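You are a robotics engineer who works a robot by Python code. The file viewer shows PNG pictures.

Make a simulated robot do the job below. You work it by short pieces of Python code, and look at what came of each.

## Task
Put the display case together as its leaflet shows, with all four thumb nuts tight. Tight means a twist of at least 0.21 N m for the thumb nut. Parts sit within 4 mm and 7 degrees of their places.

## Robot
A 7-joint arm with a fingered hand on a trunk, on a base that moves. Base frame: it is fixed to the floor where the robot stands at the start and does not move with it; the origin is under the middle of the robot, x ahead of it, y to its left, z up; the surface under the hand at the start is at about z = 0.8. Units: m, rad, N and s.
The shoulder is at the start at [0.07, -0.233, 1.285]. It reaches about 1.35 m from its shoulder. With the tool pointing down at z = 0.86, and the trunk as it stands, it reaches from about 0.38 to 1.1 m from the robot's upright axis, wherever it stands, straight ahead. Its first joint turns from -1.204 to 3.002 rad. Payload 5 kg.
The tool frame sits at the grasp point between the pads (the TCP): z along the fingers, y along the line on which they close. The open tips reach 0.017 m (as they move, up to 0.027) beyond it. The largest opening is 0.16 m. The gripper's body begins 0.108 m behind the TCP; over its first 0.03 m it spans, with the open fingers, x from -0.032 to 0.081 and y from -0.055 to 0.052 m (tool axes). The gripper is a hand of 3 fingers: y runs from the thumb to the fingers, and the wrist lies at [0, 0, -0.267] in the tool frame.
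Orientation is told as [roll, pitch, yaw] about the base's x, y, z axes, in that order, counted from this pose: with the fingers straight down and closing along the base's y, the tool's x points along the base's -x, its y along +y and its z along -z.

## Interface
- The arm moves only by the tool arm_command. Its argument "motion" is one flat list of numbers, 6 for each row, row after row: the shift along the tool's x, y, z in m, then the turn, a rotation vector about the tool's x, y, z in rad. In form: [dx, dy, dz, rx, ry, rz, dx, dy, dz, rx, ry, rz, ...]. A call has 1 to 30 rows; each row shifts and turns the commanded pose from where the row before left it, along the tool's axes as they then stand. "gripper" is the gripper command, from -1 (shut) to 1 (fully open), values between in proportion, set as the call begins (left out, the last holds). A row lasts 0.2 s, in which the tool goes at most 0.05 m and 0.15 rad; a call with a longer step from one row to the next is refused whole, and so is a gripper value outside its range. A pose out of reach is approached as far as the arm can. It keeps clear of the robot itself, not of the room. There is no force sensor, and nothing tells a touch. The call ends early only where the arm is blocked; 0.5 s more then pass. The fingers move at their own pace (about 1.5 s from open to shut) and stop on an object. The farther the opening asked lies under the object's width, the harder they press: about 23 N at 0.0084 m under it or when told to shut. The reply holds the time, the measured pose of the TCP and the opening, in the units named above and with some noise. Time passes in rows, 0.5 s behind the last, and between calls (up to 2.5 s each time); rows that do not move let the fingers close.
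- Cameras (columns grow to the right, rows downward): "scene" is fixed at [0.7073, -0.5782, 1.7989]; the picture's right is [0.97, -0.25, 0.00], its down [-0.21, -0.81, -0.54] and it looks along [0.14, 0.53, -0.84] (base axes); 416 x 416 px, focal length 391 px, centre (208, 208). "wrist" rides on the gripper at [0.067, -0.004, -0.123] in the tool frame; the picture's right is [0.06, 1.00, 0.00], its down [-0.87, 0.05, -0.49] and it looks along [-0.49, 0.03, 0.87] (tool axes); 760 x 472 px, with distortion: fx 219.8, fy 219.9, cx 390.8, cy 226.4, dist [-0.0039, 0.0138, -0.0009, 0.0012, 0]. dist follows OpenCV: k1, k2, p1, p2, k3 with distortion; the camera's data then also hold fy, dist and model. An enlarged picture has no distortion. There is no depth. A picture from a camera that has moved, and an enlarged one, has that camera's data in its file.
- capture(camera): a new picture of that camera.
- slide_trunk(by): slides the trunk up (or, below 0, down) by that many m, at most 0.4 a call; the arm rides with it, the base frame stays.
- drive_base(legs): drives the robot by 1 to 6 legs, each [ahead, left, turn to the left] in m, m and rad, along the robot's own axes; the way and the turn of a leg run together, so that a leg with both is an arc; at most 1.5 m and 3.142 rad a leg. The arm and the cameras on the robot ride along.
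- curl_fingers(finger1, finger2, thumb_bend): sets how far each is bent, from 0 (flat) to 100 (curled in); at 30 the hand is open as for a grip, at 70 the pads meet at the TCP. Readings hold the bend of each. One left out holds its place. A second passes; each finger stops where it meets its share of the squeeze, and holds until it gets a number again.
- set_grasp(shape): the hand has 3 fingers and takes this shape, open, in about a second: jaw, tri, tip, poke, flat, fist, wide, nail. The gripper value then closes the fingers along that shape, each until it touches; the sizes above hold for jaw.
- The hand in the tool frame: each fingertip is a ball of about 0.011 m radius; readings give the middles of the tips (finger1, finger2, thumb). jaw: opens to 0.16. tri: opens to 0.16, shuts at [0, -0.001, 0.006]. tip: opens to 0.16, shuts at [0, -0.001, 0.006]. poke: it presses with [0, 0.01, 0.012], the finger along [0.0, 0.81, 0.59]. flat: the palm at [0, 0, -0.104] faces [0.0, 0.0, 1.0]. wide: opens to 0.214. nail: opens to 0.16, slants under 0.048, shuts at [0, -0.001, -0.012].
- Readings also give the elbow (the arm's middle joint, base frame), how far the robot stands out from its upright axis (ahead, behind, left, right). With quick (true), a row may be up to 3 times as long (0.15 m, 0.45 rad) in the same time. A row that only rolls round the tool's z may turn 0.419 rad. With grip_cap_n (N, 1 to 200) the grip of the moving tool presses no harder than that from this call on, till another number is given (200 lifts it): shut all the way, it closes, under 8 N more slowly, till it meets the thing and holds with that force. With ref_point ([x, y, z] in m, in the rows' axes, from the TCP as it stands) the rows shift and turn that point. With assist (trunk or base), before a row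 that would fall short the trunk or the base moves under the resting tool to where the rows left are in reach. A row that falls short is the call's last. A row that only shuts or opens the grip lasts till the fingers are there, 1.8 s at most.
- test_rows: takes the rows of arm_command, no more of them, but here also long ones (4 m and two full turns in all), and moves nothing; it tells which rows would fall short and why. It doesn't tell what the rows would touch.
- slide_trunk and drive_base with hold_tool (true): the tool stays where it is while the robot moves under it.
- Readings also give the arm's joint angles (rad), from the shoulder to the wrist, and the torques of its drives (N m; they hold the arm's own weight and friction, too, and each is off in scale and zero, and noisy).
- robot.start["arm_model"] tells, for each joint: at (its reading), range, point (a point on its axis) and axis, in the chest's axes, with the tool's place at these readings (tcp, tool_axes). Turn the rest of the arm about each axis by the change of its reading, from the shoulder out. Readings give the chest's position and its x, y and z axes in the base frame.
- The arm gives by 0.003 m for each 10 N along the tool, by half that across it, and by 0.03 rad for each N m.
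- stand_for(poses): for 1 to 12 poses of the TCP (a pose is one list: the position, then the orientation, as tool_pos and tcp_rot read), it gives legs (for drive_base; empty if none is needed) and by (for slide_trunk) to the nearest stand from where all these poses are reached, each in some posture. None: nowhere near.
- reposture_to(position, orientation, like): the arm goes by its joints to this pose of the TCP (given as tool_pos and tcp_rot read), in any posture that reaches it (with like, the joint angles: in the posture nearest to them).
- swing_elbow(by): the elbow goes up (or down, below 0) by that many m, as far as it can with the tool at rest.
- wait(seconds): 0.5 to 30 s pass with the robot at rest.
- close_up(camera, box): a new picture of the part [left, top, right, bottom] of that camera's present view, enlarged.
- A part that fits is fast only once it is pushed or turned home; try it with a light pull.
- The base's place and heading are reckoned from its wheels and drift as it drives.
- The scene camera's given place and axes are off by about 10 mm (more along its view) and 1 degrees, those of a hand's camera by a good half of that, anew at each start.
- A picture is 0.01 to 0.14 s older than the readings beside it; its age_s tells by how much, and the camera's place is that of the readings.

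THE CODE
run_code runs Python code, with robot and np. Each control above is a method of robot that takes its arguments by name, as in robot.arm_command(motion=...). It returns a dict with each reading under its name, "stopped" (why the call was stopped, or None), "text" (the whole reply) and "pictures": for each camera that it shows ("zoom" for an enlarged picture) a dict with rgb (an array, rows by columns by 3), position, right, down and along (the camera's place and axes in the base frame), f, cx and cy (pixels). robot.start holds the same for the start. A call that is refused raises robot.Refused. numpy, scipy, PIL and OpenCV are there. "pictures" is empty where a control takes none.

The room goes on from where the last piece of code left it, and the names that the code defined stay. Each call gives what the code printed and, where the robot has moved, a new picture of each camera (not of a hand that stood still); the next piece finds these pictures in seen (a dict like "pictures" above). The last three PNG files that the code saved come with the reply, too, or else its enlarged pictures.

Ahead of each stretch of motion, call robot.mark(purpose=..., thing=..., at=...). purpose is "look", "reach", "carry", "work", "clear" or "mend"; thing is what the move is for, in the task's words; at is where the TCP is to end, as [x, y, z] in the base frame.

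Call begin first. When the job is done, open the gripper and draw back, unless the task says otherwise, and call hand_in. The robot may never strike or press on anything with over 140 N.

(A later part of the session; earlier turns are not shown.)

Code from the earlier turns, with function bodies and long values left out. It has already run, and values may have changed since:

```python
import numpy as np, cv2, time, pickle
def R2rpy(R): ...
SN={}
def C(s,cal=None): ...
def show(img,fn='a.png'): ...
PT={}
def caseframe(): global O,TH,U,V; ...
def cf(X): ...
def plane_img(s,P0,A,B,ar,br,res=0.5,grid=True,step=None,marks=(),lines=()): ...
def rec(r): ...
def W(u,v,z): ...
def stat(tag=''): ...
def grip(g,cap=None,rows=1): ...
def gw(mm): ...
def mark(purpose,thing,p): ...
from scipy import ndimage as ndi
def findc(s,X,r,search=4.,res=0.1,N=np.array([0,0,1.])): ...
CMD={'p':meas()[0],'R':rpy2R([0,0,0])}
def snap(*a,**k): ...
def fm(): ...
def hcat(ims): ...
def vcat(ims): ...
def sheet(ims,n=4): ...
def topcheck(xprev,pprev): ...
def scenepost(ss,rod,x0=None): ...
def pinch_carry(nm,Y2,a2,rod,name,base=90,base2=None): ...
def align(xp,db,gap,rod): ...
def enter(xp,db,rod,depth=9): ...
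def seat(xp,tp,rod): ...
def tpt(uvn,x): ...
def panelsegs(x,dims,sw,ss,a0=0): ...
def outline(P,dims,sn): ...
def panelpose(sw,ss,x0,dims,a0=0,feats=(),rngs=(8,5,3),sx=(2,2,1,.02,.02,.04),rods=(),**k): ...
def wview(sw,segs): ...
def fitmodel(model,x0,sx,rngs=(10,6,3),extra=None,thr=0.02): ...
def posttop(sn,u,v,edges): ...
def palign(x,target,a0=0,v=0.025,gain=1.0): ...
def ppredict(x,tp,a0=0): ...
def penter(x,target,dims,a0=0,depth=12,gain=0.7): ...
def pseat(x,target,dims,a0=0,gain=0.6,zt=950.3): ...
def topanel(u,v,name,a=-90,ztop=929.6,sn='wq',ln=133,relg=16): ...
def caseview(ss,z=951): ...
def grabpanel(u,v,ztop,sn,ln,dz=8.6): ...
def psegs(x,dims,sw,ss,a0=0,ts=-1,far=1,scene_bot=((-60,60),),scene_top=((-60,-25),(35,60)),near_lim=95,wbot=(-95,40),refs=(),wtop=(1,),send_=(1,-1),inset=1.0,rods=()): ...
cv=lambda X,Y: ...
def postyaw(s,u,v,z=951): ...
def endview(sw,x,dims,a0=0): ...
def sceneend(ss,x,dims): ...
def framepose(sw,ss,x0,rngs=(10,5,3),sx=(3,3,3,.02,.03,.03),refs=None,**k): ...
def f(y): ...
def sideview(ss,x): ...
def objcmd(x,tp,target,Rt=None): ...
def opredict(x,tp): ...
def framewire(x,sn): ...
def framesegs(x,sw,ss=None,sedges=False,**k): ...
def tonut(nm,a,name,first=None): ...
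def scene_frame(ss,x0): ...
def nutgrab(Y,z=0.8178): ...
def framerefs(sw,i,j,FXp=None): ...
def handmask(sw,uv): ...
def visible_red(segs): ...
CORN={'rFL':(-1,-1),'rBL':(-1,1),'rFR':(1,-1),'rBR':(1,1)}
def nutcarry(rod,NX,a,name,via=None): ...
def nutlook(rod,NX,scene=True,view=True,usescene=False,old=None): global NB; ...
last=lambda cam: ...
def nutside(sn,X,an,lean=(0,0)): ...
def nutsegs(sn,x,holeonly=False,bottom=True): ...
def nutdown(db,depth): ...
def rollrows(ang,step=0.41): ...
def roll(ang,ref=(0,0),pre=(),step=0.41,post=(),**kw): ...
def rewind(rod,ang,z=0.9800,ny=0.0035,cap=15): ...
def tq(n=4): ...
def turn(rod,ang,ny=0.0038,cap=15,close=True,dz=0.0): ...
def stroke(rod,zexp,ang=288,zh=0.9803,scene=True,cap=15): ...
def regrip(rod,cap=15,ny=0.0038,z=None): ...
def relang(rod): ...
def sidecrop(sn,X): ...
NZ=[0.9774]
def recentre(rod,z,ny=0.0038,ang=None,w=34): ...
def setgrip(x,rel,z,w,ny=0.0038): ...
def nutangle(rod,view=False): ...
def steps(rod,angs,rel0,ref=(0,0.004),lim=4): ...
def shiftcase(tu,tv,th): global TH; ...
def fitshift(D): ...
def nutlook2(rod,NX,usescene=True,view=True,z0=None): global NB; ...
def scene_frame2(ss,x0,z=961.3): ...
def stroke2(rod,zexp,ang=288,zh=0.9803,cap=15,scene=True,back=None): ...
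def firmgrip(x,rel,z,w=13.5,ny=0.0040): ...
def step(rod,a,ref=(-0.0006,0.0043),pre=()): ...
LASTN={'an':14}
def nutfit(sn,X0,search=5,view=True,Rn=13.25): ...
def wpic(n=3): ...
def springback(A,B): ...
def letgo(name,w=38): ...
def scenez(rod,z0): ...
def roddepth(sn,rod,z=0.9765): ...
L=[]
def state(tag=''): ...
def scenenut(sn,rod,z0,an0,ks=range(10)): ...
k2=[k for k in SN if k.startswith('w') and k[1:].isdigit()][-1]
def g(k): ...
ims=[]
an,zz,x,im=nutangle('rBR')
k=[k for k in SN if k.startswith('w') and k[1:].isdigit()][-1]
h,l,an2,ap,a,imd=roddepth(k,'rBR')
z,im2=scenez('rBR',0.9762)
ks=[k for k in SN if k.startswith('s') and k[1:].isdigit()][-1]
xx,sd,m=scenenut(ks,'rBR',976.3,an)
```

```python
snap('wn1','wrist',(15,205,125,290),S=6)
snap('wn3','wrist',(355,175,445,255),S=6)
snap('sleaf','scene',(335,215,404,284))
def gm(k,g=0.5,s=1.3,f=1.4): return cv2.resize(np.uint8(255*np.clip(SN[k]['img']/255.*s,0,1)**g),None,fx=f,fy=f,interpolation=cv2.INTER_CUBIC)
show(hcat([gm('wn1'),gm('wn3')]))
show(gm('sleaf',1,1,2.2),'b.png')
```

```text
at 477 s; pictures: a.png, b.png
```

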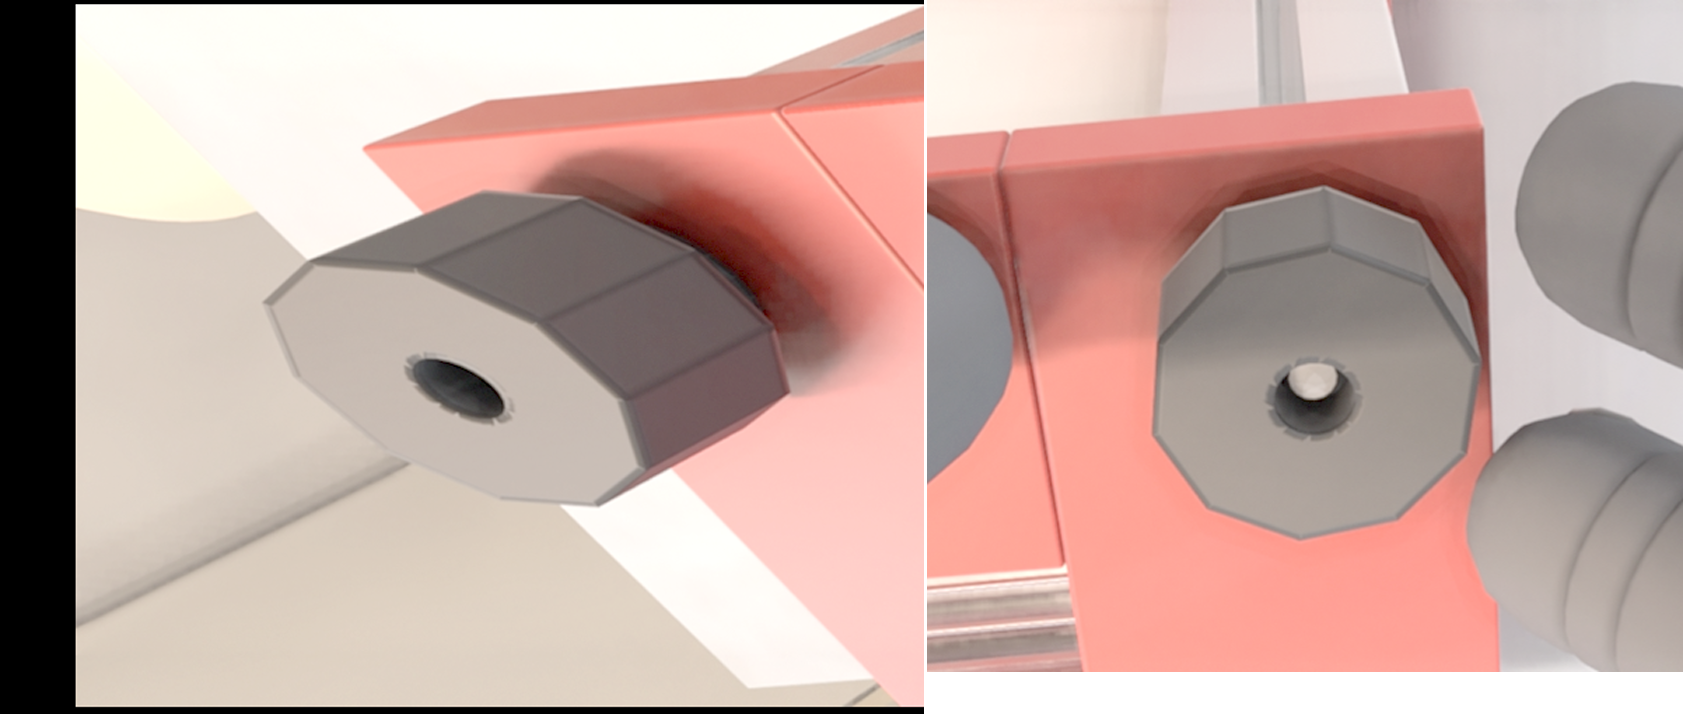

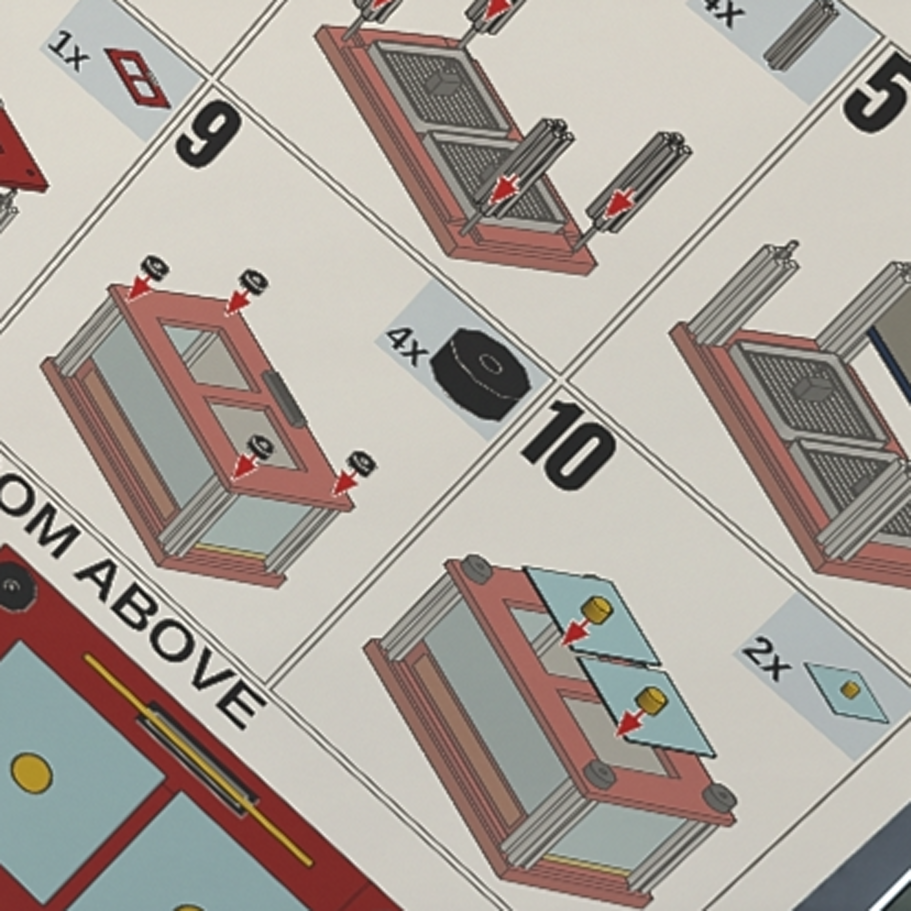

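```python
def nutvsframe(sn,rod,zn=976.5,view=False):
    i,j=CORN[rod]; X=np.r_[PT[rod][:2],zn*1e-3]; Y,an,ap,im=nutfit(sn,X,4)
    def mn(x):
        T=W(x[0],x[1],zn); S=[]
        for k in range(10):
            t=x[2]+np.radians(36*k); n=np.cos(t)*U+np.sin(t)*V; tt=-np.sin(t)*U+np.cos(t)*V
            S.append((sn,T+(x[3]*n-3*tt)*1e-3,T+(x[3]*n+3*tt)*1e-3,5))
        return S
    x,sd,m=fitmodel(mn,np.r_[cf(Y)[:2]*1e3,np.radians(an),13.1],[0.3,0.3,0.03,0.1],rngs=(3,2))
    c=cf(C(sn)['pos'])*1e3; sl=(c[:2]-x[:2])/(c[2]-zn)
    I=plane_img(sn,W(x[0],x[1],961.3),U,V,(-40,40),(-40,40),0.1,grid=False).astype(np.float32)
    red=(I[...,0]>1.35*I[...,1])&(I[...,0]>50); g=cv2.GaussianBlur(np.log(I+10),(0,0),1.2)
    out=[];dbg=np.uint8(255*(I/255.)**0.7).copy()
    for ax,pos,sgn,seam in ((0,16.5*i+0.3,i,0),(1,16.5*j-1.3,j,0),(0,-25*i+0.3,i,1)):
        d=np.gradient(g,axis=1) if ax==0 else -np.gradient(g,axis=0); mag=np.sqrt((d**2).sum(-1)); vals=[]
        oth=j if ax==0 else i
        for t in np.arange(-38,14,1.0)*oth:
            s=pos+np.arange(-1.6,1.61,0.05); P=(s,np.full_like(s,t)) if ax==0 else (np.full_like(s,t),s)
            co=[400-P[1]*10,400+P[0]*10]; pin=(pos-2.2*sgn,t) if ax==0 else (t,pos-2.2*sgn)
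            if not red[int(400-pin[1]*10),int(400+pin[0]*10)]: continue
            if seam:
                pin2=(pos+2.2*sgn,t)
                if not red[int(400-pin2[1]*10),int(400+pin2[0]*10)]: continue
                pr=-ndi.map_coordinates(g[...,1],co,order=1); pr=pr-np.linspace(pr[0],pr[-1],len(pr))
            else: pr=ndi.map_coordinates(mag,co,order=1)
            k=pr.argmax()
            if 0<k<len(s)-1 and pr[k]>(0.03 if seam else 0.012):
                vals.append(s[k]); q=(s[k],t) if ax==0 else (t,s[k]); cv2.circle(dbg,(int(400+q[0]*10),int(400-q[1]*10)),2,(0,255,255),-1)
        out.append((np.median(vals),len(vals),1.48*np.median(np.abs(vals-np.median(vals)))) if len(vals)>=4 else (np.nan,0,9))
    return sl,out,cv2.resize(dbg,(300,300),interpolation=cv2.INTER_AREA)
RES={}
allk=[(k,r_) for k,r_ in L]+[(k,'rBR') for k in ['w340','w344','w346']]
ims=[]
for k,rod in allk:
    if rod=='rBL' and int(k[1:])<236: continue
    if rod=='rFL' and int(k[1:])<279: continue
    if rod=='rBR' and int(k[1:])<319: continue
    try: sl,out,dbg=nutvsframe(k,rod)
    except Exception as e: print(k,e); continue
    RES[k]=(rod,sl,out); cv2.putText(dbg,k,(3,14),0,0.5,(0,255,255),1); ims.append(dbg)
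    print(k,rod,np.round(sl,2),[(round(a,2),b,round(c,2)) for a,b,c in out])
show(sheet(ims,7))
```

```text
w236 rBL [-0.37  0.4 ] [(np.float64(-16.5), 52, np.float64(1.04)), (np.float64(15.75), 26, np.float64(1.04)), (np.float64(24.6), 22, np.float64(0.0))]
w237 rBL [-0.36  0.42] [(nan, 0, 9), (np.float64(16.5), 10, np.float64(0.0)), (np.float64(24.3), 7, np.float64(0.15))]
w238 rBL [0.08 0.56] [(np.float64(-16.3), 23, np.float64(0.0)), (nan, 0, 9), (nan, 0, 9)]
w239 rBL [0.07 0.54] [(np.float64(-16.4), 37, np.float64(0.0)), (nan, 0, 9), (np.float64(25.1), 5, np.float64(0.0))]
w241 rBL [0.03 0.57] [(np.float64(-17.5), 25, np.float64(0.0)), (nan, 0, 9), (nan, 0, 9)]
w242 rBL [0.04 0.56] [(np.float64(-16.6), 32, np.float64(0.0)), (nan, 0, 9), (nan, 0, 9)]
w243 rBL [0.04 0.55] [(np.float64(-17.7), 20, np.float64(0.0)), (nan, 0, 9), (nan, 0, 9)]
w244 rBL [0.41 0.37] [(nan, 0, 9), (np.float64(16.25), 28, np.float64(0.52)), (np.float64(24.8), 6, np.float64(0.0))]
w245 rBL [ 0.56 -0.  ] [(np.float64(-15.7), 5, np.float64(0.89)), (np.float64(15.7), 23, np.float64(0.0)), (np.float64(25.1), 42, np.float64(0.15))]
w246 rBL [ 0.56 -0.  ] [(np.float64(-15.7), 5, np.float64(0.89)), (np.float64(15.7), 23, np.float64(0.0)), (np.float64(25.1), 42, np.float64(0.15))]
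w247 rBL [ 0.45 -0.29] [(nan, 0, 9), (np.float64(14.9), 15, np.float64(0.0)), (np.float64(25.7), 32, np.float64(0.0))]
w248 rBL [ 0.45 -0.29] [(nan, 0, 9), (np.float64(14.9), 15, np.float64(0.0)), (np.float64(25.7), 32, np.float64(0.0))]
w251 rBL [ 0.46 -0.3 ] [(np.float64(-16.2), 8, np.float64(0.0)), (np.float64(15.0), 31, np.float64(0.0)), (np.float64(25.4), 38, np.float64(0.15))]
w279 rFL [-0.46  0.28] [(np.float64(-16.7), 51, np.float64(0.0)), (np.float64(-17.1), 34, np.float64(0.0)), (np.float64(25.0), 19, np.float64(0.0))]
w280 rFL [0.54 0.01] [(np.float64(-15.0), 4, np.float64(0.0)), (np.float64(-18.05), 14, np.float64(0.07)), (np.float64(26.8), 26, np.float64(0.0))]
w282 rFL [ 0.41 -0.37] [(np.float64(-15.5), 21, np.float64(0.0)), (np.float64(-18.2), 25, np.float64(0.0)), (np.float64(26.4), 19, np.float64(0.0))]
w283 rFL [ 0.12 -0.53] [(np.float64(-15.7), 8, np.float64(0.0)), (np.float64(-17.7), 39, np.float64(0.15)), (np.float64(25.9), 5, np.float64(0.0))]
w284 rFL [-0.2 -0.5] [(np.float64(-16.6), 6, np.float64(0.0)), (np.float64(-17.9), 26, np.float64(0.15)), (np.float64(25.2), 16, np.float64(0.0))]
w285 rFL [-0.43 -0.33] [(np.float64(-16.5), 11, np.float64(0.0)), (np.float64(-18.3), 16, np.float64(0.0)), (np.float64(25.4), 32, np.float64(0.15))]
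w286 rFL [0.39 0.37] [(np.float64(-16.8), 18, np.float64(0.07)), (nan, 0, 9), (np.float64(25.1), 27, np.float64(0.0))]
w288 rFL [0.39 0.37] [(np.float64(-16.8), 18, np.float64(0.07)), (nan, 0, 9), (np.float64(25.1), 28, np.float64(0.0))]
w289 rFL [0.53 0.06] [(nan, 0, 9), (np.float64(-18.9), 4, np.float64(0.37)), (np.float64(24.7), 51, np.float64(0.15))]
w290 rFL [ 0.47 -0.25] [(np.float64(-17.1), 22, np.float64(0.0)), (np.float64(-16.6), 19, np.float64(0.0)), (np.float64(24.7), 39, np.float64(0.15))]
w291 rFL [ 0.25 -0.48] [(np.float64(-17.0), 16, np.float64(0.0)), (nan, 0, 9), (np.float64(24.6), 12, np.float64(0.0))]
w292 rFL [-0.   -0.55] [(nan, 0, 9), (np.float64(-16.4), 31, np.float64(0.15)), (np.float64(24.3), 6, np.float64(0.22))]
w293 rFL [-0.2  -0.51] [(nan, 0, 9), (np.float64(-16.7), 19, np.float64(0.0)), (np.float64(23.9), 17, np.float64(0.0))]
w294 rFL [-0.42 -0.34] [(np.float64(-17.5), 9, np.float64(0.0)), (np.float64(-18.4), 16, np.float64(0.0)), (np.float64(23.9), 18, np.float64(0.15))]
w295 rFL [-0.42 -0.35] [(np.float64(-15.9), 21, np.float64(1.04)), (np.float64(-18.3), 50, np.float64(0.15)), (np.float64(23.85), 14, np.float64(0.07))]
w319 rBR [-0.52 -0.03] [(nan, 0, 9), (np.float64(16.2), 14, np.float64(0.15)), (np.float64(-25.8), 39, np.float64(0.15))]
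w321 rBR [0.48 0.27] [(np.float64(18.2), 15, np.float64(0.15)), (np.float64(15.8), 42, np.float64(0.15)), (np.float64(-23.8), 39, np.float64(0.0))]
w323 rBR [ 0.47 -0.26] [(np.float64(17.0), 34, np.float64(0.0)), (np.float64(15.4), 14, np.float64(0.15)), (np.float64(-24.2), 4, np.float64(0.0))]
w324 rBR [ 0.28 -0.45] [(np.float64(17.7), 24, np.float64(0.0)), (nan, 0, 9), (np.float64(-24.1), 10, np.float64(0.0))]
w327 rBR [0.51 0.12] [(np.float64(17.2), 25, np.float64(0.3)), (np.float64(15.6), 42, np.float64(0.15)), (np.float64(-24.1), 34, np.float64(0.15))]
w329 rBR [0.52 0.1 ] [(np.float64(17.0), 7, np.float64(0.15)), (np.float64(15.7), 21, np.float64(0.15)), (np.float64(-24.0), 12, np.float64(0.0))]
w330 rBR [ 0.44 -0.3 ] [(np.float64(16.4), 34, np.float64(0.15)), (np.float64(15.3), 4, np.float64(0.0)), (np.float64(-24.6), 6, np.float64(0.0))]
w333 rBR [ 0.26 -0.48] [(np.float64(16.7), 26, np.float64(0.0)), (nan, 0, 9), (np.float64(-25.2), 13, np.float64(0.15))]
w340 rBR [-0.14 -0.54] [(np.float64(15.8), 22, np.float64(0.0)), (np.float64(15.4), 5, np.float64(0.0)), (np.float64(-25.8), 14, np.float64(0.0))]
w344 rBR [-0.41 -0.34] [(np.float64(15.5), 7, np.float64(0.0)), (np.float64(16.1), 7, np.float64(0.0)), (np.float64(-25.9), 19, np.float64(0.0))]
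w346 rBR [0.01 0.56] [(np.float64(16.2), 23, np.float64(0.3)), (np.float64(16.5), 34, np.float64(0.15)), (np.float64(-25.9), 38, np.float64(0.15))]
at 477 s; pictures: none, as the robot has not moved
```

```python
def regpatch(sa,sb,X,half=12,res=0.15):
    f=lambda s:cv2.GaussianBlur(np.log(plane_img(s,X,U,V,(-half,half),(-half,half),res,grid=False).astype(np.float32).mean(2)+15),(0,0),1.5)
    def gm_(g): return cv2.GaussianBlur(np.sqrt(np.hypot(cv2.Sobel(g,cv2.CV_32F,1,0),cv2.Sobel(g,cv2.CV_32F,0,1))),(0,0),1.0)
    a,b=gm_(f(sa)),gm_(f(sb)); m=int(4/res); t=a[m:-m,m:-m]; c=cv2.matchTemplate(b,t,cv2.TM_CCOEFF_NORMED); j,i=np.unravel_index(c.argmax(),c.shape)
    pk=lambda a,b,d:0.5*(a-d)/(a-2*b+d)
    if 0<i<c.shape[1]-1 and 0<j<c.shape[0]-1: x=i+pk(c[j,i-1],c[j,i],c[j,i+1]); y=j+pk(c[j-1,i],c[j,i],c[j+1,i])
    else: x,y=i,j
    return np.array([(x-m)*res,-(y-m)*res]),c.max()
PATCH={'FR rod top':(125,-75,972.8,8),'frame FR corner':(141,-92,961.3,12),'frame seam front':(100,-91,961.3,12),'win R front corner':(100,-51,961.3,12),'bar front':(0,-51,961.3,16),'bar back':(0,49,961.3,16),'holder L':(-33,74,969,12),'base FR':(145,-95,808,14),'base BR':(145,95,808,14),'rack R handle':(54,0,850,16)}
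for sa,sb in [('s12','sN2'),('sN2','sN3'),('sN2','sN4')]:
    print(sa,'->',sb)
    for nm,(u,v,z,h) in PATCH.items():
        d,q=regpatch(sa,sb,W(u,v,z),h); print('   %-20s'%nm,np.round(d,2),'q %.2f'%q)
```

```text
s12 -> sN2
   FR rod top           [ 0.2  -0.16] q 0.91
   frame FR corner      [-0.43 -0.41] q 0.75
   frame seam front     [-0.38 -0.49] q 0.85
   win R front corner   [-0.46 -0.56] q 0.96
   bar front            [-0.4  -1.67] q 0.91
   bar back             [-0.63 -1.79] q 0.98
   holder L             [-0.7  -1.84] q 0.98
   base FR              [-3.9  3.9] q 0.83
   base BR              [-0.61 -0.18] q 0.87
   rack R handle        [-0.59 -0.63] q 0.98
sN2 -> sN3
   FR rod top           [-0.04 -0.06] q 0.94
   frame FR corner      [-0.85 -0.04] q 0.80
   frame seam front     [-0.78  0.07] q 0.88
   win R front corner   [-0.67  0.  ] q 0.97
   bar front            [-0.64  1.04] q 0.89
   bar back             [0.1  1.14] q 0.54
   holder L             [ 0.74 -1.27] q 0.16
   base FR              [ 0.01 -0.01] q 0.98
   base BR              [0. 0.] q 0.95
   rack R handle        [-0.55 -0.02] q 0.98
sN2 -> sN4
   FR rod top           [-0.91 -1.74] q 0.92
   frame FR corner      [-2.04 -1.33] q 0.78
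   frame seam front     [-2.04 -0.65] q 0.88
   win R front corner   [-1.67 -0.54] q 0.95
   bar front            [-1.58  0.1 ] q 0.93
   bar back             [-0.43  0.2 ] q 0.97
   holder L             [-0.04  0.54] q 0.98
   base FR              [-1.35 -1.65] q 0.98
   base BR              [ 0.29 -1.8 ] q 0.86
   rack R handle        [-1.51 -0.61] q 0.97
at 477 s; pictures: none, as the robot has not moved
```

```python
dFR=regpatch('sN2','sN4',W(125,-75,972.8),8)[0]; dA=regpatch('sN2','sN4',W(145,-95,808),14)[0]; dB=regpatch('sN2','sN4',W(145,95,808),14)[0]
A_=[];b_=[]
for (u,v),d in [((125,-75),dFR),((145,-95),dA),((145,95),dB)]: A_+=[[1,0,-v],[0,1,u]]; b_+=list(d)
x=np.linalg.lstsq(np.array(A_,float),np.array(b_),rcond=None)[0]; print(x,np.round(np.array(A_)@x-b_,2))
shiftcase(*x); print(findc('sN4',PT['rFR'],2.25,4)[3])
snap('wFR','wrist',(370,300,450,365),S=6)
ims=[]
for sn in ['wFR','sN4']:
    c=cf(C(sn)['pos'])*1e3; sl=(c[:2]-[125,-75])/(c[2]-967); print(sn,'slope',sl)
    Y,im,q,d=findc(sn,PT['rFR'],2.25,3); print('rod top at',np.round(d,2)); 
    I=plane_img(sn,W(125+d[0],-75+d[1],961.3),U,V,(-30,24),(-24,24),0.08,grid=False,lines=[[(16.5,24),(16.5,-16.5),(-30,-16.5)],[(-25,24),(-25,-16.5)],[(4.5*np.cos(t),4.5*np.sin(t)) for t in np.linspace(0,6.3,30)]]); ims.append(I)
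show(hcat(ims)); show(cv2.resize(SN['wFR']['img'],None,fx=2,fy=2),'b.png')
```

```text
[-0.4612 -0.6332 -0.0079] [-0.14  0.11  0.14 -0.13  0.    0.02]
(np.float64(0.199300009012223), np.float64(-0.11009775996208226))
wFR slope [0.0098 1.5496]
rod top at [ 0.74 -2.77]
sN4 slope [ 0.4857 -0.1915]
rod top at [ 0.2  -0.11]
at 477 s; pictures: a.png, b.png
```

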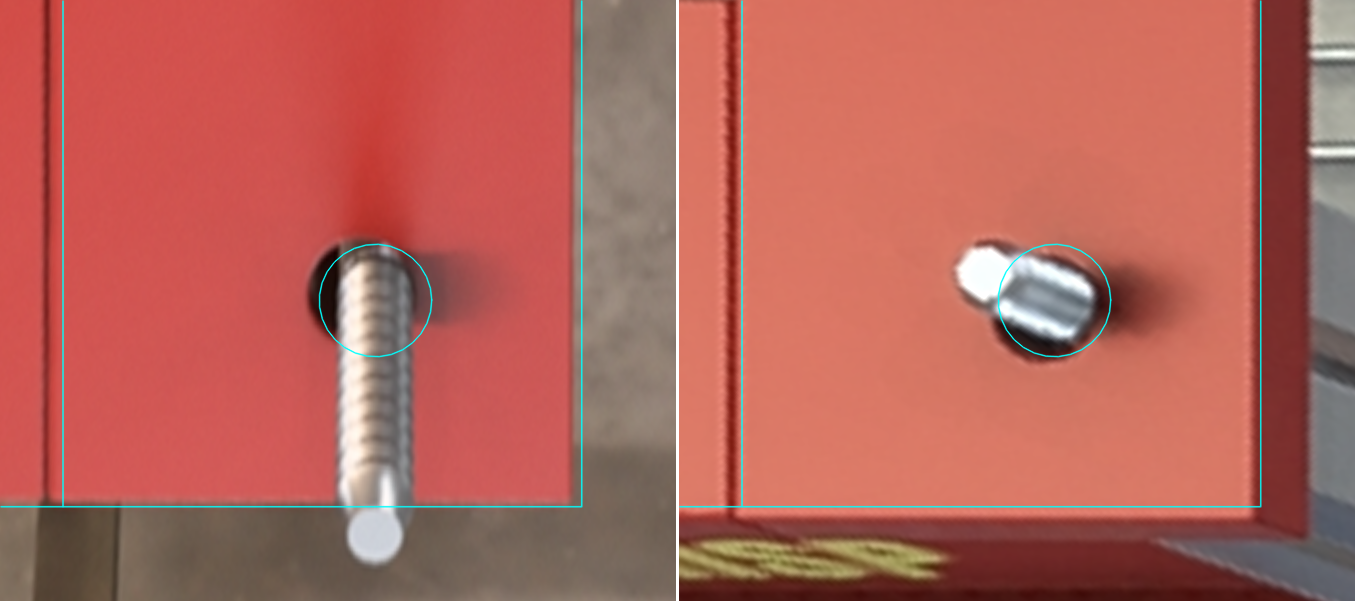

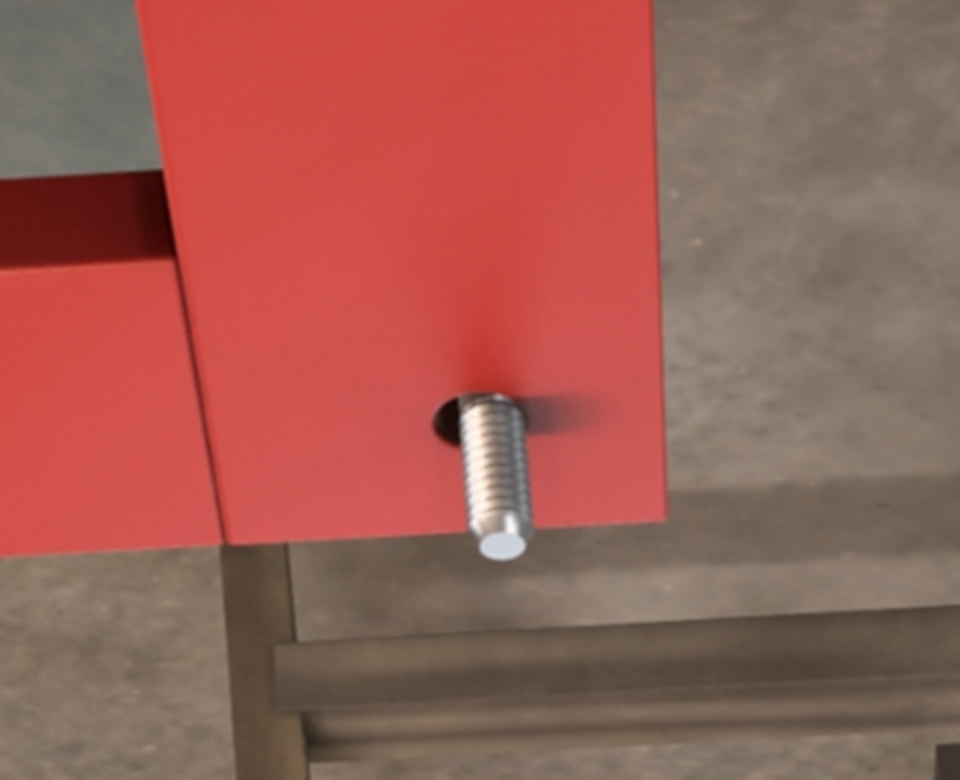

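```python
NZ[0]=0.9763
an,zz,x,im=nutangle('rBR')
mark('work','third thumb nut',CMD['p'])
r=roll(0,(0,0),pre=[(x[0]+0.0002,x[1]-0.0039,0,0,0,0)],gripper=gw(27),grip_cap_n=200) if False else None
rows=[(float(x[0]+0.0002),float(x[1]-0.0039),0,0,0,0)]
r=rec(robot.arm_command(motion=[float(v) for v in np.ravel(rows)],gripper=gw(27),grip_cap_n=200)); CMD['p']=CMD['p']+CMD['R']@np.array(rows[0][:3]); stat('centre')
r=rec(robot.curl_fingers(finger1=66.4,finger2=66.4,thumb_bend=66.4)); stat('curl'); print(r['bend'],r['fingertips'],r['joint torques'],r['text'][:200])
an,zz,x,im=nutangle('rBR'); LASTN['an']=an; show(im)
```

```text
nut flat -10 rel hand -0.7 in tool [-2.   5.8  4.1] off rod [ 0.7 -1.3]
centre t478.5 tcp [120.9  76.  980.7] a 170.75 zdir(u,v) [1.1 0.8] | err [-1.8 -1.2  3.6] [ 0.8 -1.1 -0. ] | w 26.2 q [ 2.14  0.51 -2.26  1.96 -1.04  0.31 -2.06]
curl t479.4 tcp [120.9  76.3 980.7] a 170.75 zdir(u,v) [1.1 0.8] | err [-1.7 -0.9  3.6] [ 0.8 -1.1 -0. ] | w 27.2 q [ 2.14  0.51 -2.26  1.96 -1.04  0.31 -2.06]
[66.0, 66.0, 66.0] [[0.0152, 0.0189, 0.0062], [-0.0147, 0.0183, 0.0069], [-0.0003, -0.0203, 0.0052]] [48.67, -6.79, 23.34, -12.38, -0.09, -0.06, -0.42] t: 479.4
tool_pos: [0.8195, -0.0771, 0.9807]
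tcp_rot: [0.001, 0.001, -2.864]
gripper_width: 0.0272
shape: fingers
bend: [66.0, 66.0, 66.0]
fingertips: [[0.0152, 0.0189, 0.0062], [-0.0147, 0.0183, 0.00
   nut flat -10 rel hand -0.7 in tool [-0.2  5.4  4. ] off rod [ 0.5 -0.3]
at 479 s; pictures: scene, wrist, a.png
```

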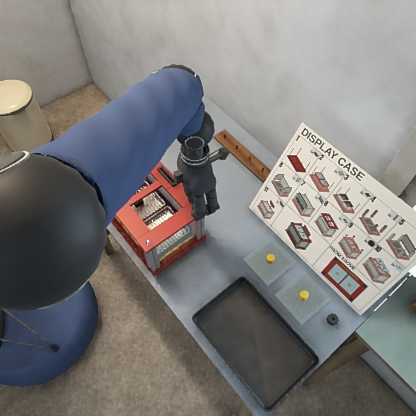

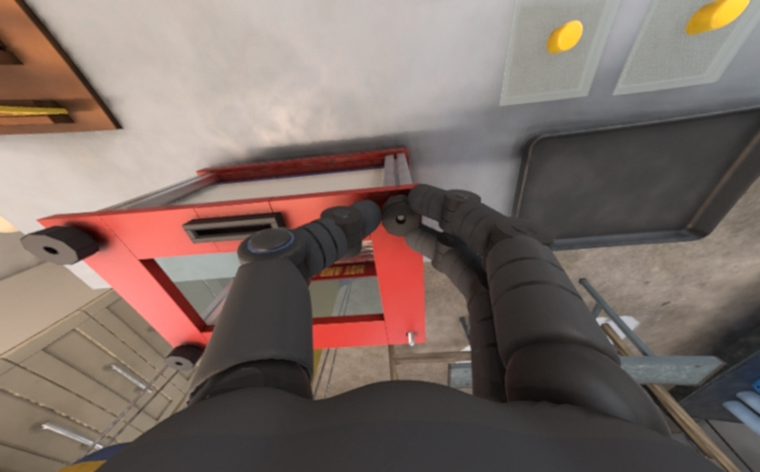

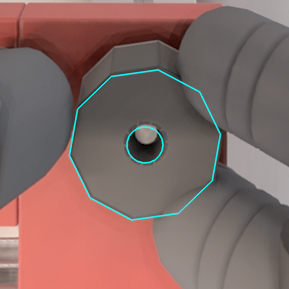

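```python
def gridpic(k):
    im=g(k).copy(); cv2.putText(im,k,(4,20),0,0.7,(0,255,255),2)
    for x in range(0,630,70): cv2.line(im,(x,0),(x,500),(0,200,0),1)
    for y in range(0,500,70): cv2.line(im,(0,y),(630,y),(0,200,0),1)
    return im
def g(k): return np.uint8(255*np.clip(SN[k]['img']/255.*1.25,0,1)**0.55)
def lastw(): return [k for k in SN if k.startswith('w') and k[1:].isdigit()][-1]
print([k for k in SN if k.startswith('w') and k[1:].isdigit() and 250<int(k[1:])<270])
show(vcat([hcat([gridpic('w289'),gridpic(lastw())]),hcat([gridpic('w269'),gridpic('w283')])]))
```

```text
['w251', 'w253', 'w254', 'w255', 'w257', 'w259', 'w263', 'w265', 'w267', 'w269']
at 479 s; pictures: a.png
```

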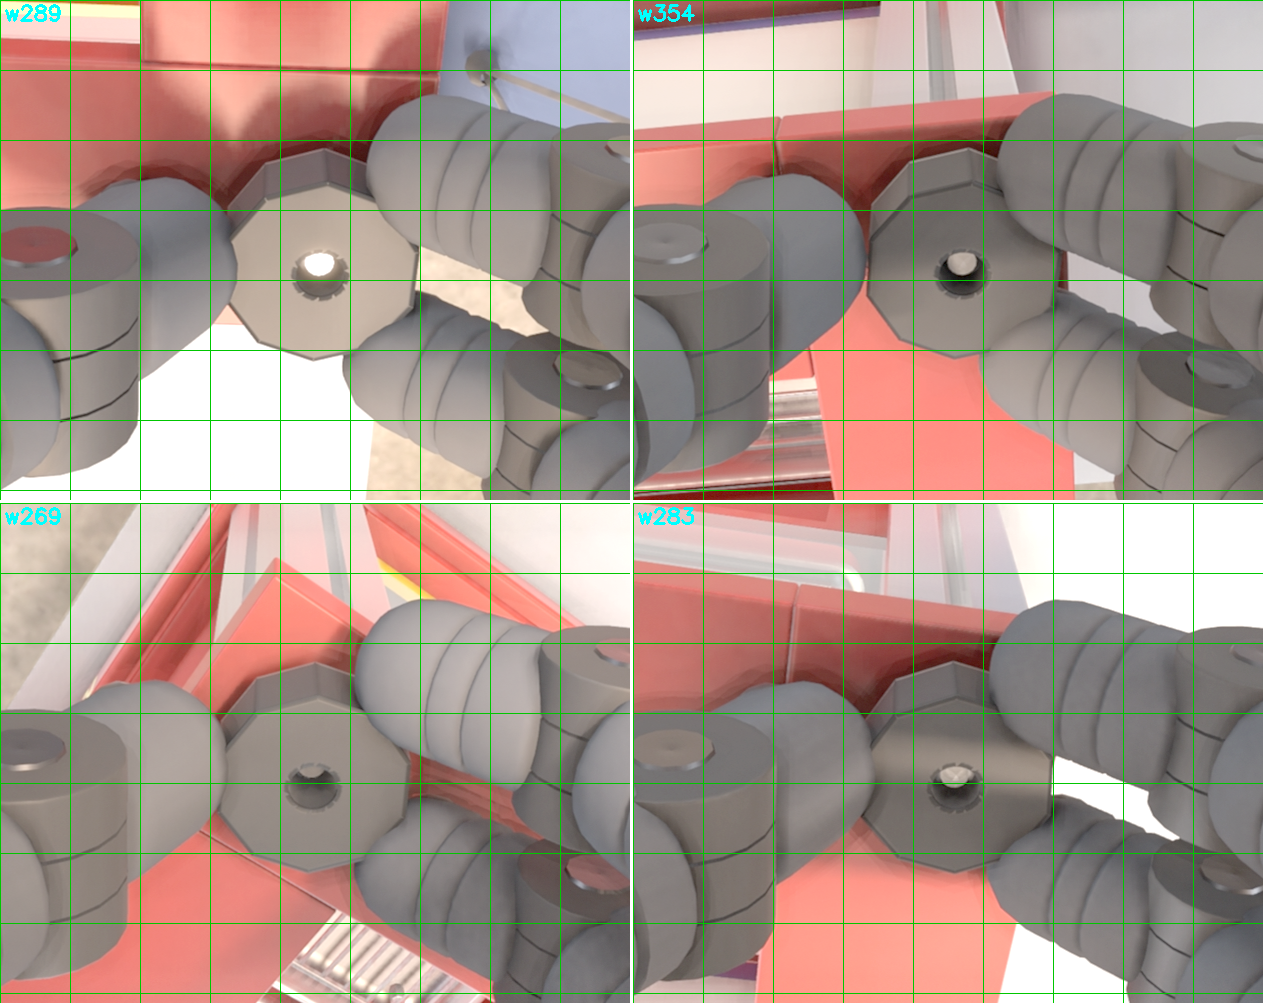

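```python
r=rec(robot.curl_fingers(finger1=67.2,finger2=67.2,thumb_bend=67.0)); stat('curl'); print(r['bend'],r['fingertips'],r['joint torques'])
an,zz,x,im=nutangle('rBR'); LASTN['an']=an; k0=lastw()
slip,t7,im=step('rBR',0.8,ref=(-0.0002,0.005)); k1=lastw()
print('depth',roddepth(k1,'rBR')[0])
show(hcat([gridpic(k0),gridpic(k1)]))
```

```text
curl t480.8 tcp [121.   76.1 980.9] a 170.75 zdir(u,v) [1.5 2.8] | err [-1.6 -1.1  3.8] [ 2.8 -1.5 -0. ] | w 23.4 q [ 2.14  0.51 -2.26  1.96 -1.04  0.31 -2.06]
[67.0, 67.0, 67.0] [[0.0147, 0.0163, 0.0062], [-0.0149, 0.0171, 0.0065], [0.0007, -0.0192, 0.0057]] [47.05, -5.81, 22.73, -11.61, -0.05, 0.1, -0.34]
   nut flat -10 rel hand -0.7 in tool [0.2 5.1 4.2] off rod [0.4 0.1]
roll t482.8 tcp [122.6  80.2 979.3] a 124.85 zdir(u,v) [ 0.1 -3.6] | err [-2.2 -0.2  2.2] [-3.6 -0.1 -1.2] | w 24.5 q [ 2.03  0.56 -2.1   1.93 -1.18  0.26 -1.31]
   tq [47.74, -6.02, 24.04, -10.9, -0.19, -0.23, -0.22] [[14.6, 17.6, 7.1], [-15.1, 17.9, 6.6], [0.7, -19.2, 5.7]]
   nut flat -15 rel hand 4.1 in tool [-0.1  5.9  3.2] off rod [ 0.5 -0.1]
   hand turned 45.9, slip 4.9, j7 -0.22
depth 4.2249999999999925
at 483 s; pictures: scene, wrist, a.png
```

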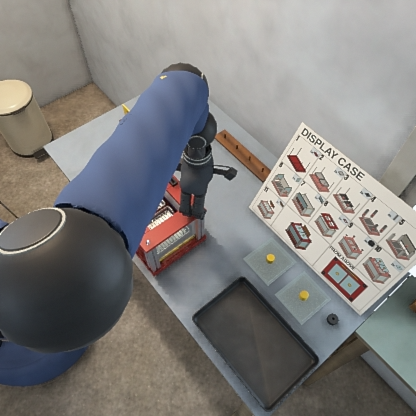

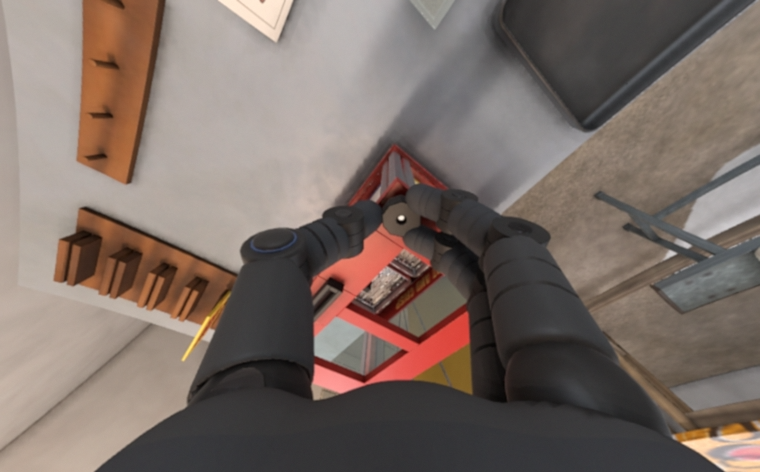

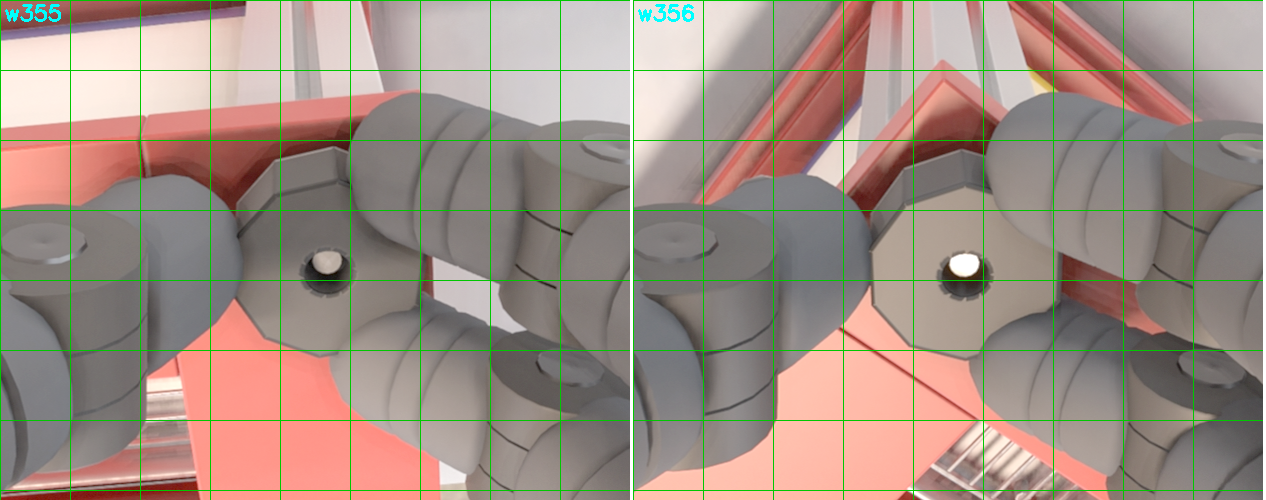

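```python
ks=[]
for i in range(2):
    slip,t7,im=step('rBR',0.21,ref=(-0.0002,0.005)); ks.append(lastw())
show(hcat([gridpic(k) for k in ks]))
```

```text
roll t483.7 tcp [123.5  79.8 979.8] a 112.99 zdir(u,v) [-1.2  2.8] | err [-2.3 -1.   2.7] [2.8 1.2 1.8] | w 24.1 q [ 2.03  0.57 -2.09  1.93 -1.19  0.26 -1.1 ]
   tq [46.46, -5.61, 25.87, -12.1, 0.12, -0.61, -0.29] [[14.6, 17.6, 7.1], [-15.1, 17.9, 6.6], [0.7, -19.2, 5.7]]
   nut flat -15 rel hand 16.0 in tool [-0.9  5.   3.6] off rod [-0.3 -0.4]
   hand turned 11.9, slip 11.9, j7 -0.29
roll t484.7 tcp [123.2  80.2 980.2] a 100.95 zdir(u,v) [ 1.1 -5.9] | err [-3.6 -1.   3.1] [-5.9 -1.1  1.8] | w 24.3 q [ 2.01  0.57 -2.07  1.92 -1.22  0.26 -0.9 ]
   tq [48.47, -5.42, 21.87, -10.77, -0.79, -0.59, -0.34] [[14.6, 17.6, 7.1], [-15.6, 16.0, 6.1], [0.7, -19.2, 5.7]]
   nut flat -16 rel hand -8.9 in tool [0.6 5.2 4. ] off rod [ 0.  -0.5]
   hand turned 12.0, slip 11.0, j7 -0.34
at 485 s; pictures: scene, wrist, a.png
```

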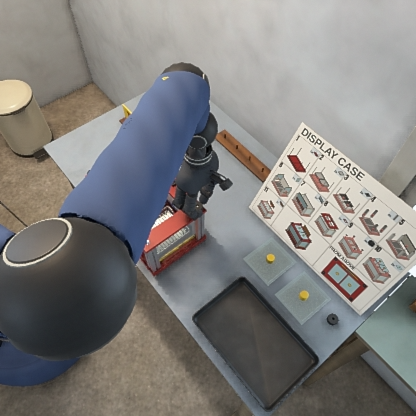

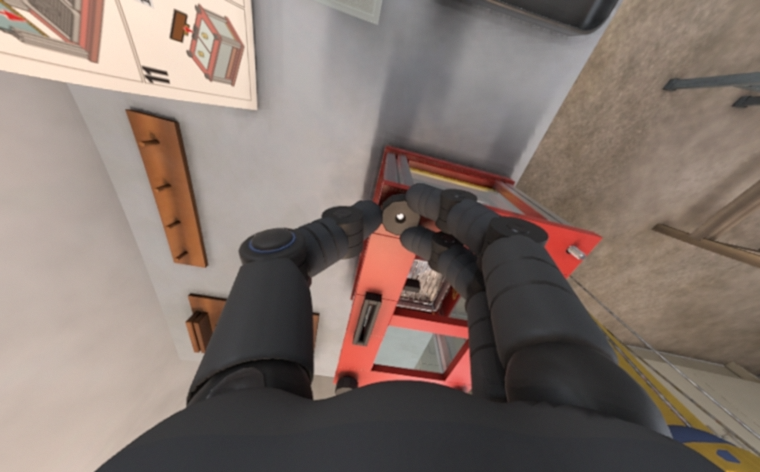

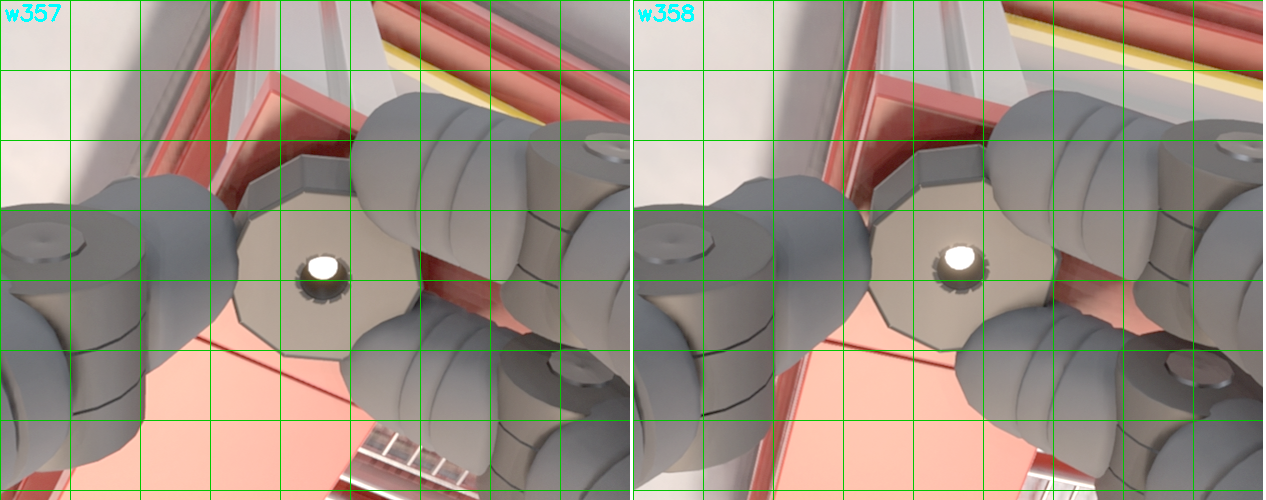

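```python
mark('mend','third thumb nut',CMD['p'])
r=roll(-np.radians(81),(0.0003,0.005),pre=[(0,)*6]*2,post=[(-0.0072,0.004,0.001,0,0,0)],gripper=gw(40),grip_cap_n=200)
def nutangle(rod,view=False):
    sw='w%d'%(len(SN)+100); snap(sw,'wrist',(335,155,461,255),S=5); p,R=fm()
    Y,an,ap,im=nutfit(sw,np.r_[PT[rod][:2],NZ[0]],4,Rn=13.25)
    ah=np.degrees(R2rpy(R)[2]-TH); x=R.T@(Y-p)
    print('   nut flat %.0f'%an,'rel hand %.1f'%((an-ah+18)%36-18),'in tool',np.round(x*1e3,1),'off rod',np.round((cf(Y)-cf(PT[rod]))[:2]*1e3,1)); return an,Y[2],x,im
an,zz,x,im=nutangle('rBR'); z,im2=scenez('rBR',0.9762); show(hcat([gridpic(lastw()),im2])); print(r['shape'])
```

```text
roll t487.3 tcp [124.4  67.  979.3] a -177.96 zdir(u,v) [-5.9 -2.2] | err [-2.9 -1.7  3.2] [-2.2  5.9  3.3] | w 40.2 q [ 2.1   0.55 -2.2   1.96 -1.09  0.29 -2.28]
   tq [44.98, -6.69, 21.17, -13.16, -0.45, -0.64, -0.51] [[16.0, 31.4, 5.0], [-15.4, 31.6, 6.0], [0.2, -32.4, 4.8]]
   nut flat -15 rel hand -17.1 in tool [8.  1.4 3. ] off rod [ 0.6 -0.4]
   scene z 976.02 miss [-0.36 -0.47]
jaw
at 487 s; pictures: scene, wrist, a.png
```

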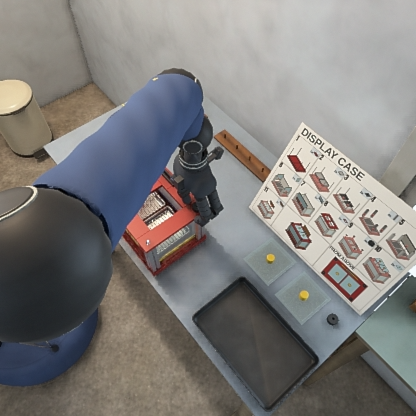

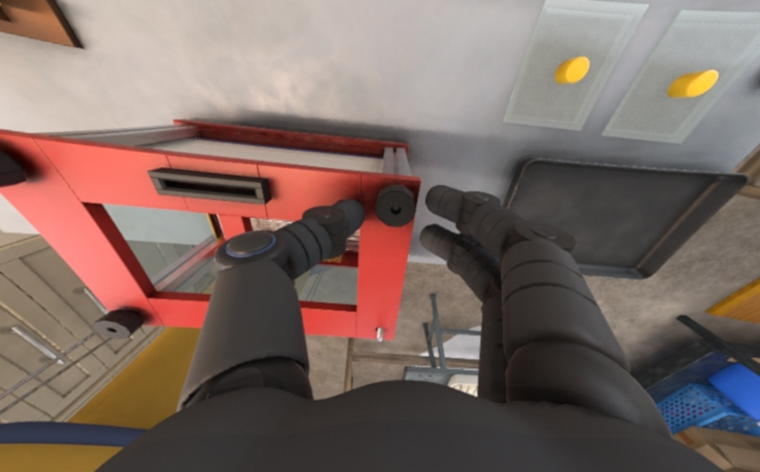

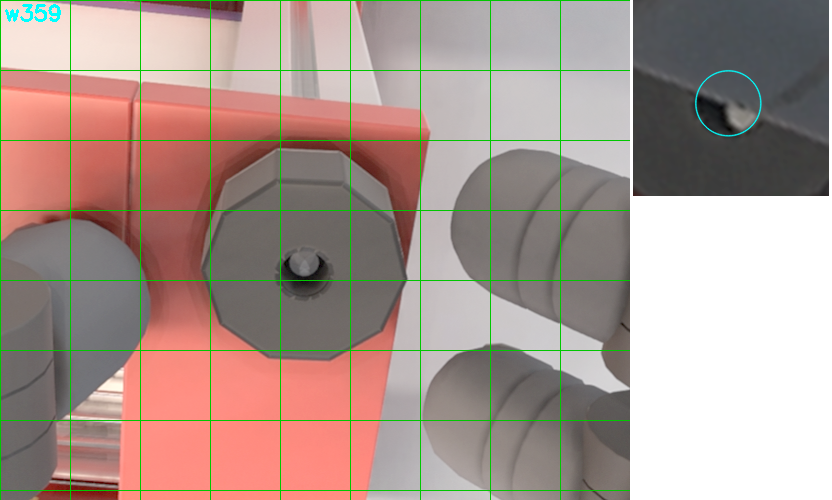

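```python
mark('work','third thumb nut',CMD['p'])
r=grip(gw(15.5),cap=200,rows=4); print(r['joint torques'])
an,zz,x,im=nutangle('rBR'); LASTN['an']=an; show(gridpic(lastw()))
```

```text
grip t489.2 tcp [124.6  66.5 979. ] a -178.02 zdir(u,v) [-2.  -1.1] | err [-2.7 -2.3  2.9] [-1.1  2.   2.3] | w 17.0 q [ 2.1   0.55 -2.21  1.96 -1.09  0.29 -2.28]
  tips [[14.9, 18.6, 5.9], [-15.3, 13.6, 4.0], [0.2, -18.4, 3.7]] [66.0, 69.0, 66.0]
[46.92, -5.63, 19.74, -13.37, -0.53, -2.13, 0.03]
   nut flat -3 rel hand -4.9 in tool [8.6 1.4 3.1] off rod [0.8 0.1]
at 489 s; pictures: scene, wrist, a.png
```

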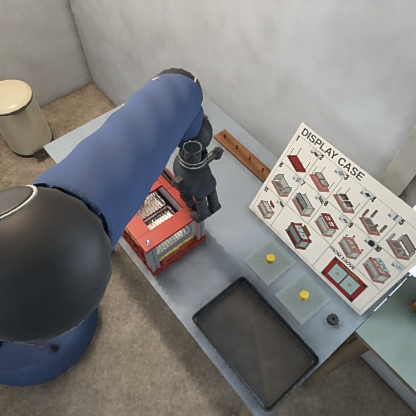

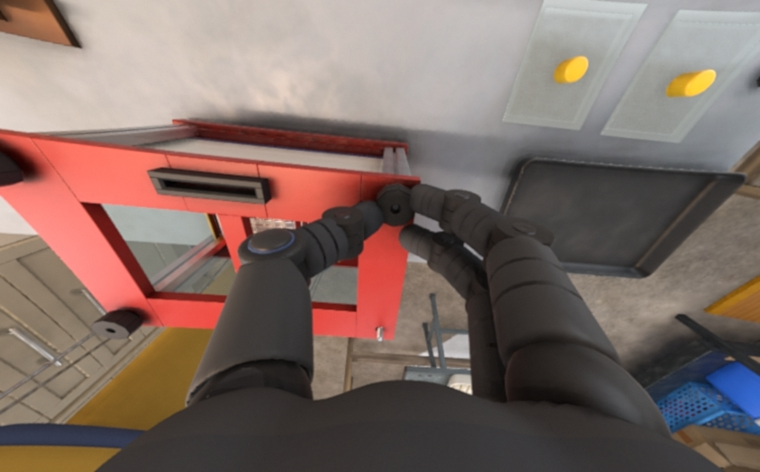

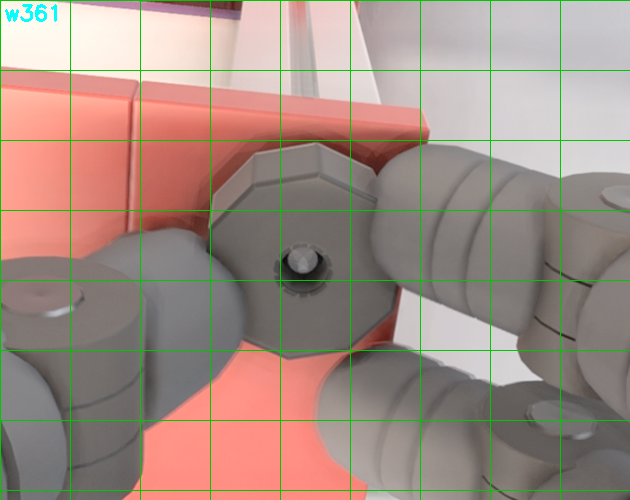

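```python
r=grip(-1.0,cap=200,rows=3); print(r['joint torques'])
an,zz,x,im=nutangle('rBR'); LASTN['an']=an; ks=[lastw()]
REF=(float(x[0]),float(x[1]))
slip,t7,im=step('rBR',0.25,ref=REF); ks.append(lastw())
show(hcat([gridpic(k) for k in ks]))
```

```text
grip t490.6 tcp [124.3  64.5 980.6] a -178.02 zdir(u,v) [-1.9 -3.1] | err [-2.9 -4.2  4.5] [-3.1  1.9  2.3] | w 11.1 q [ 2.1   0.55 -2.21  1.97 -1.1   0.29 -2.28]
  tips [[15.5, 19.9, 5.8], [-14.6, 2.2, 0.8], [-0.3, -13.9, 2.4]] [65.0, 74.0, 68.0]
[47.04, -7.63, 21.52, -20.08, 1.31, -5.21, -0.14]
   nut flat 17 rel hand 15.0 in tool [12.5  2.4  4.2] off rod [1.  1.1]
roll t491.9 tcp [119.4  65.9 979.7] a 167.66 zdir(u,v) [-1.1 -4.9] | err [-4.8 -3.7  3.6] [-4.9  1.1  2.3] | w 9.6 q [ 2.08  0.56 -2.17  1.96 -1.12  0.28 -2.03]
   tq [48.75, -5.07, 22.75, -22.92, 0.37, -5.44, -0.26] [[15.7, 20.6, 7.6], [-15.1, -0.1, -0.4], [-0.8, -11.9, 2.2]]
   nut flat 10 rel hand -13.7 in tool [12.2  3.4  3.7] off rod [0.9 1.2]
   hand turned 14.4, slip 7.4, j7 -0.26
at 492 s; pictures: scene, wrist, a.png
```

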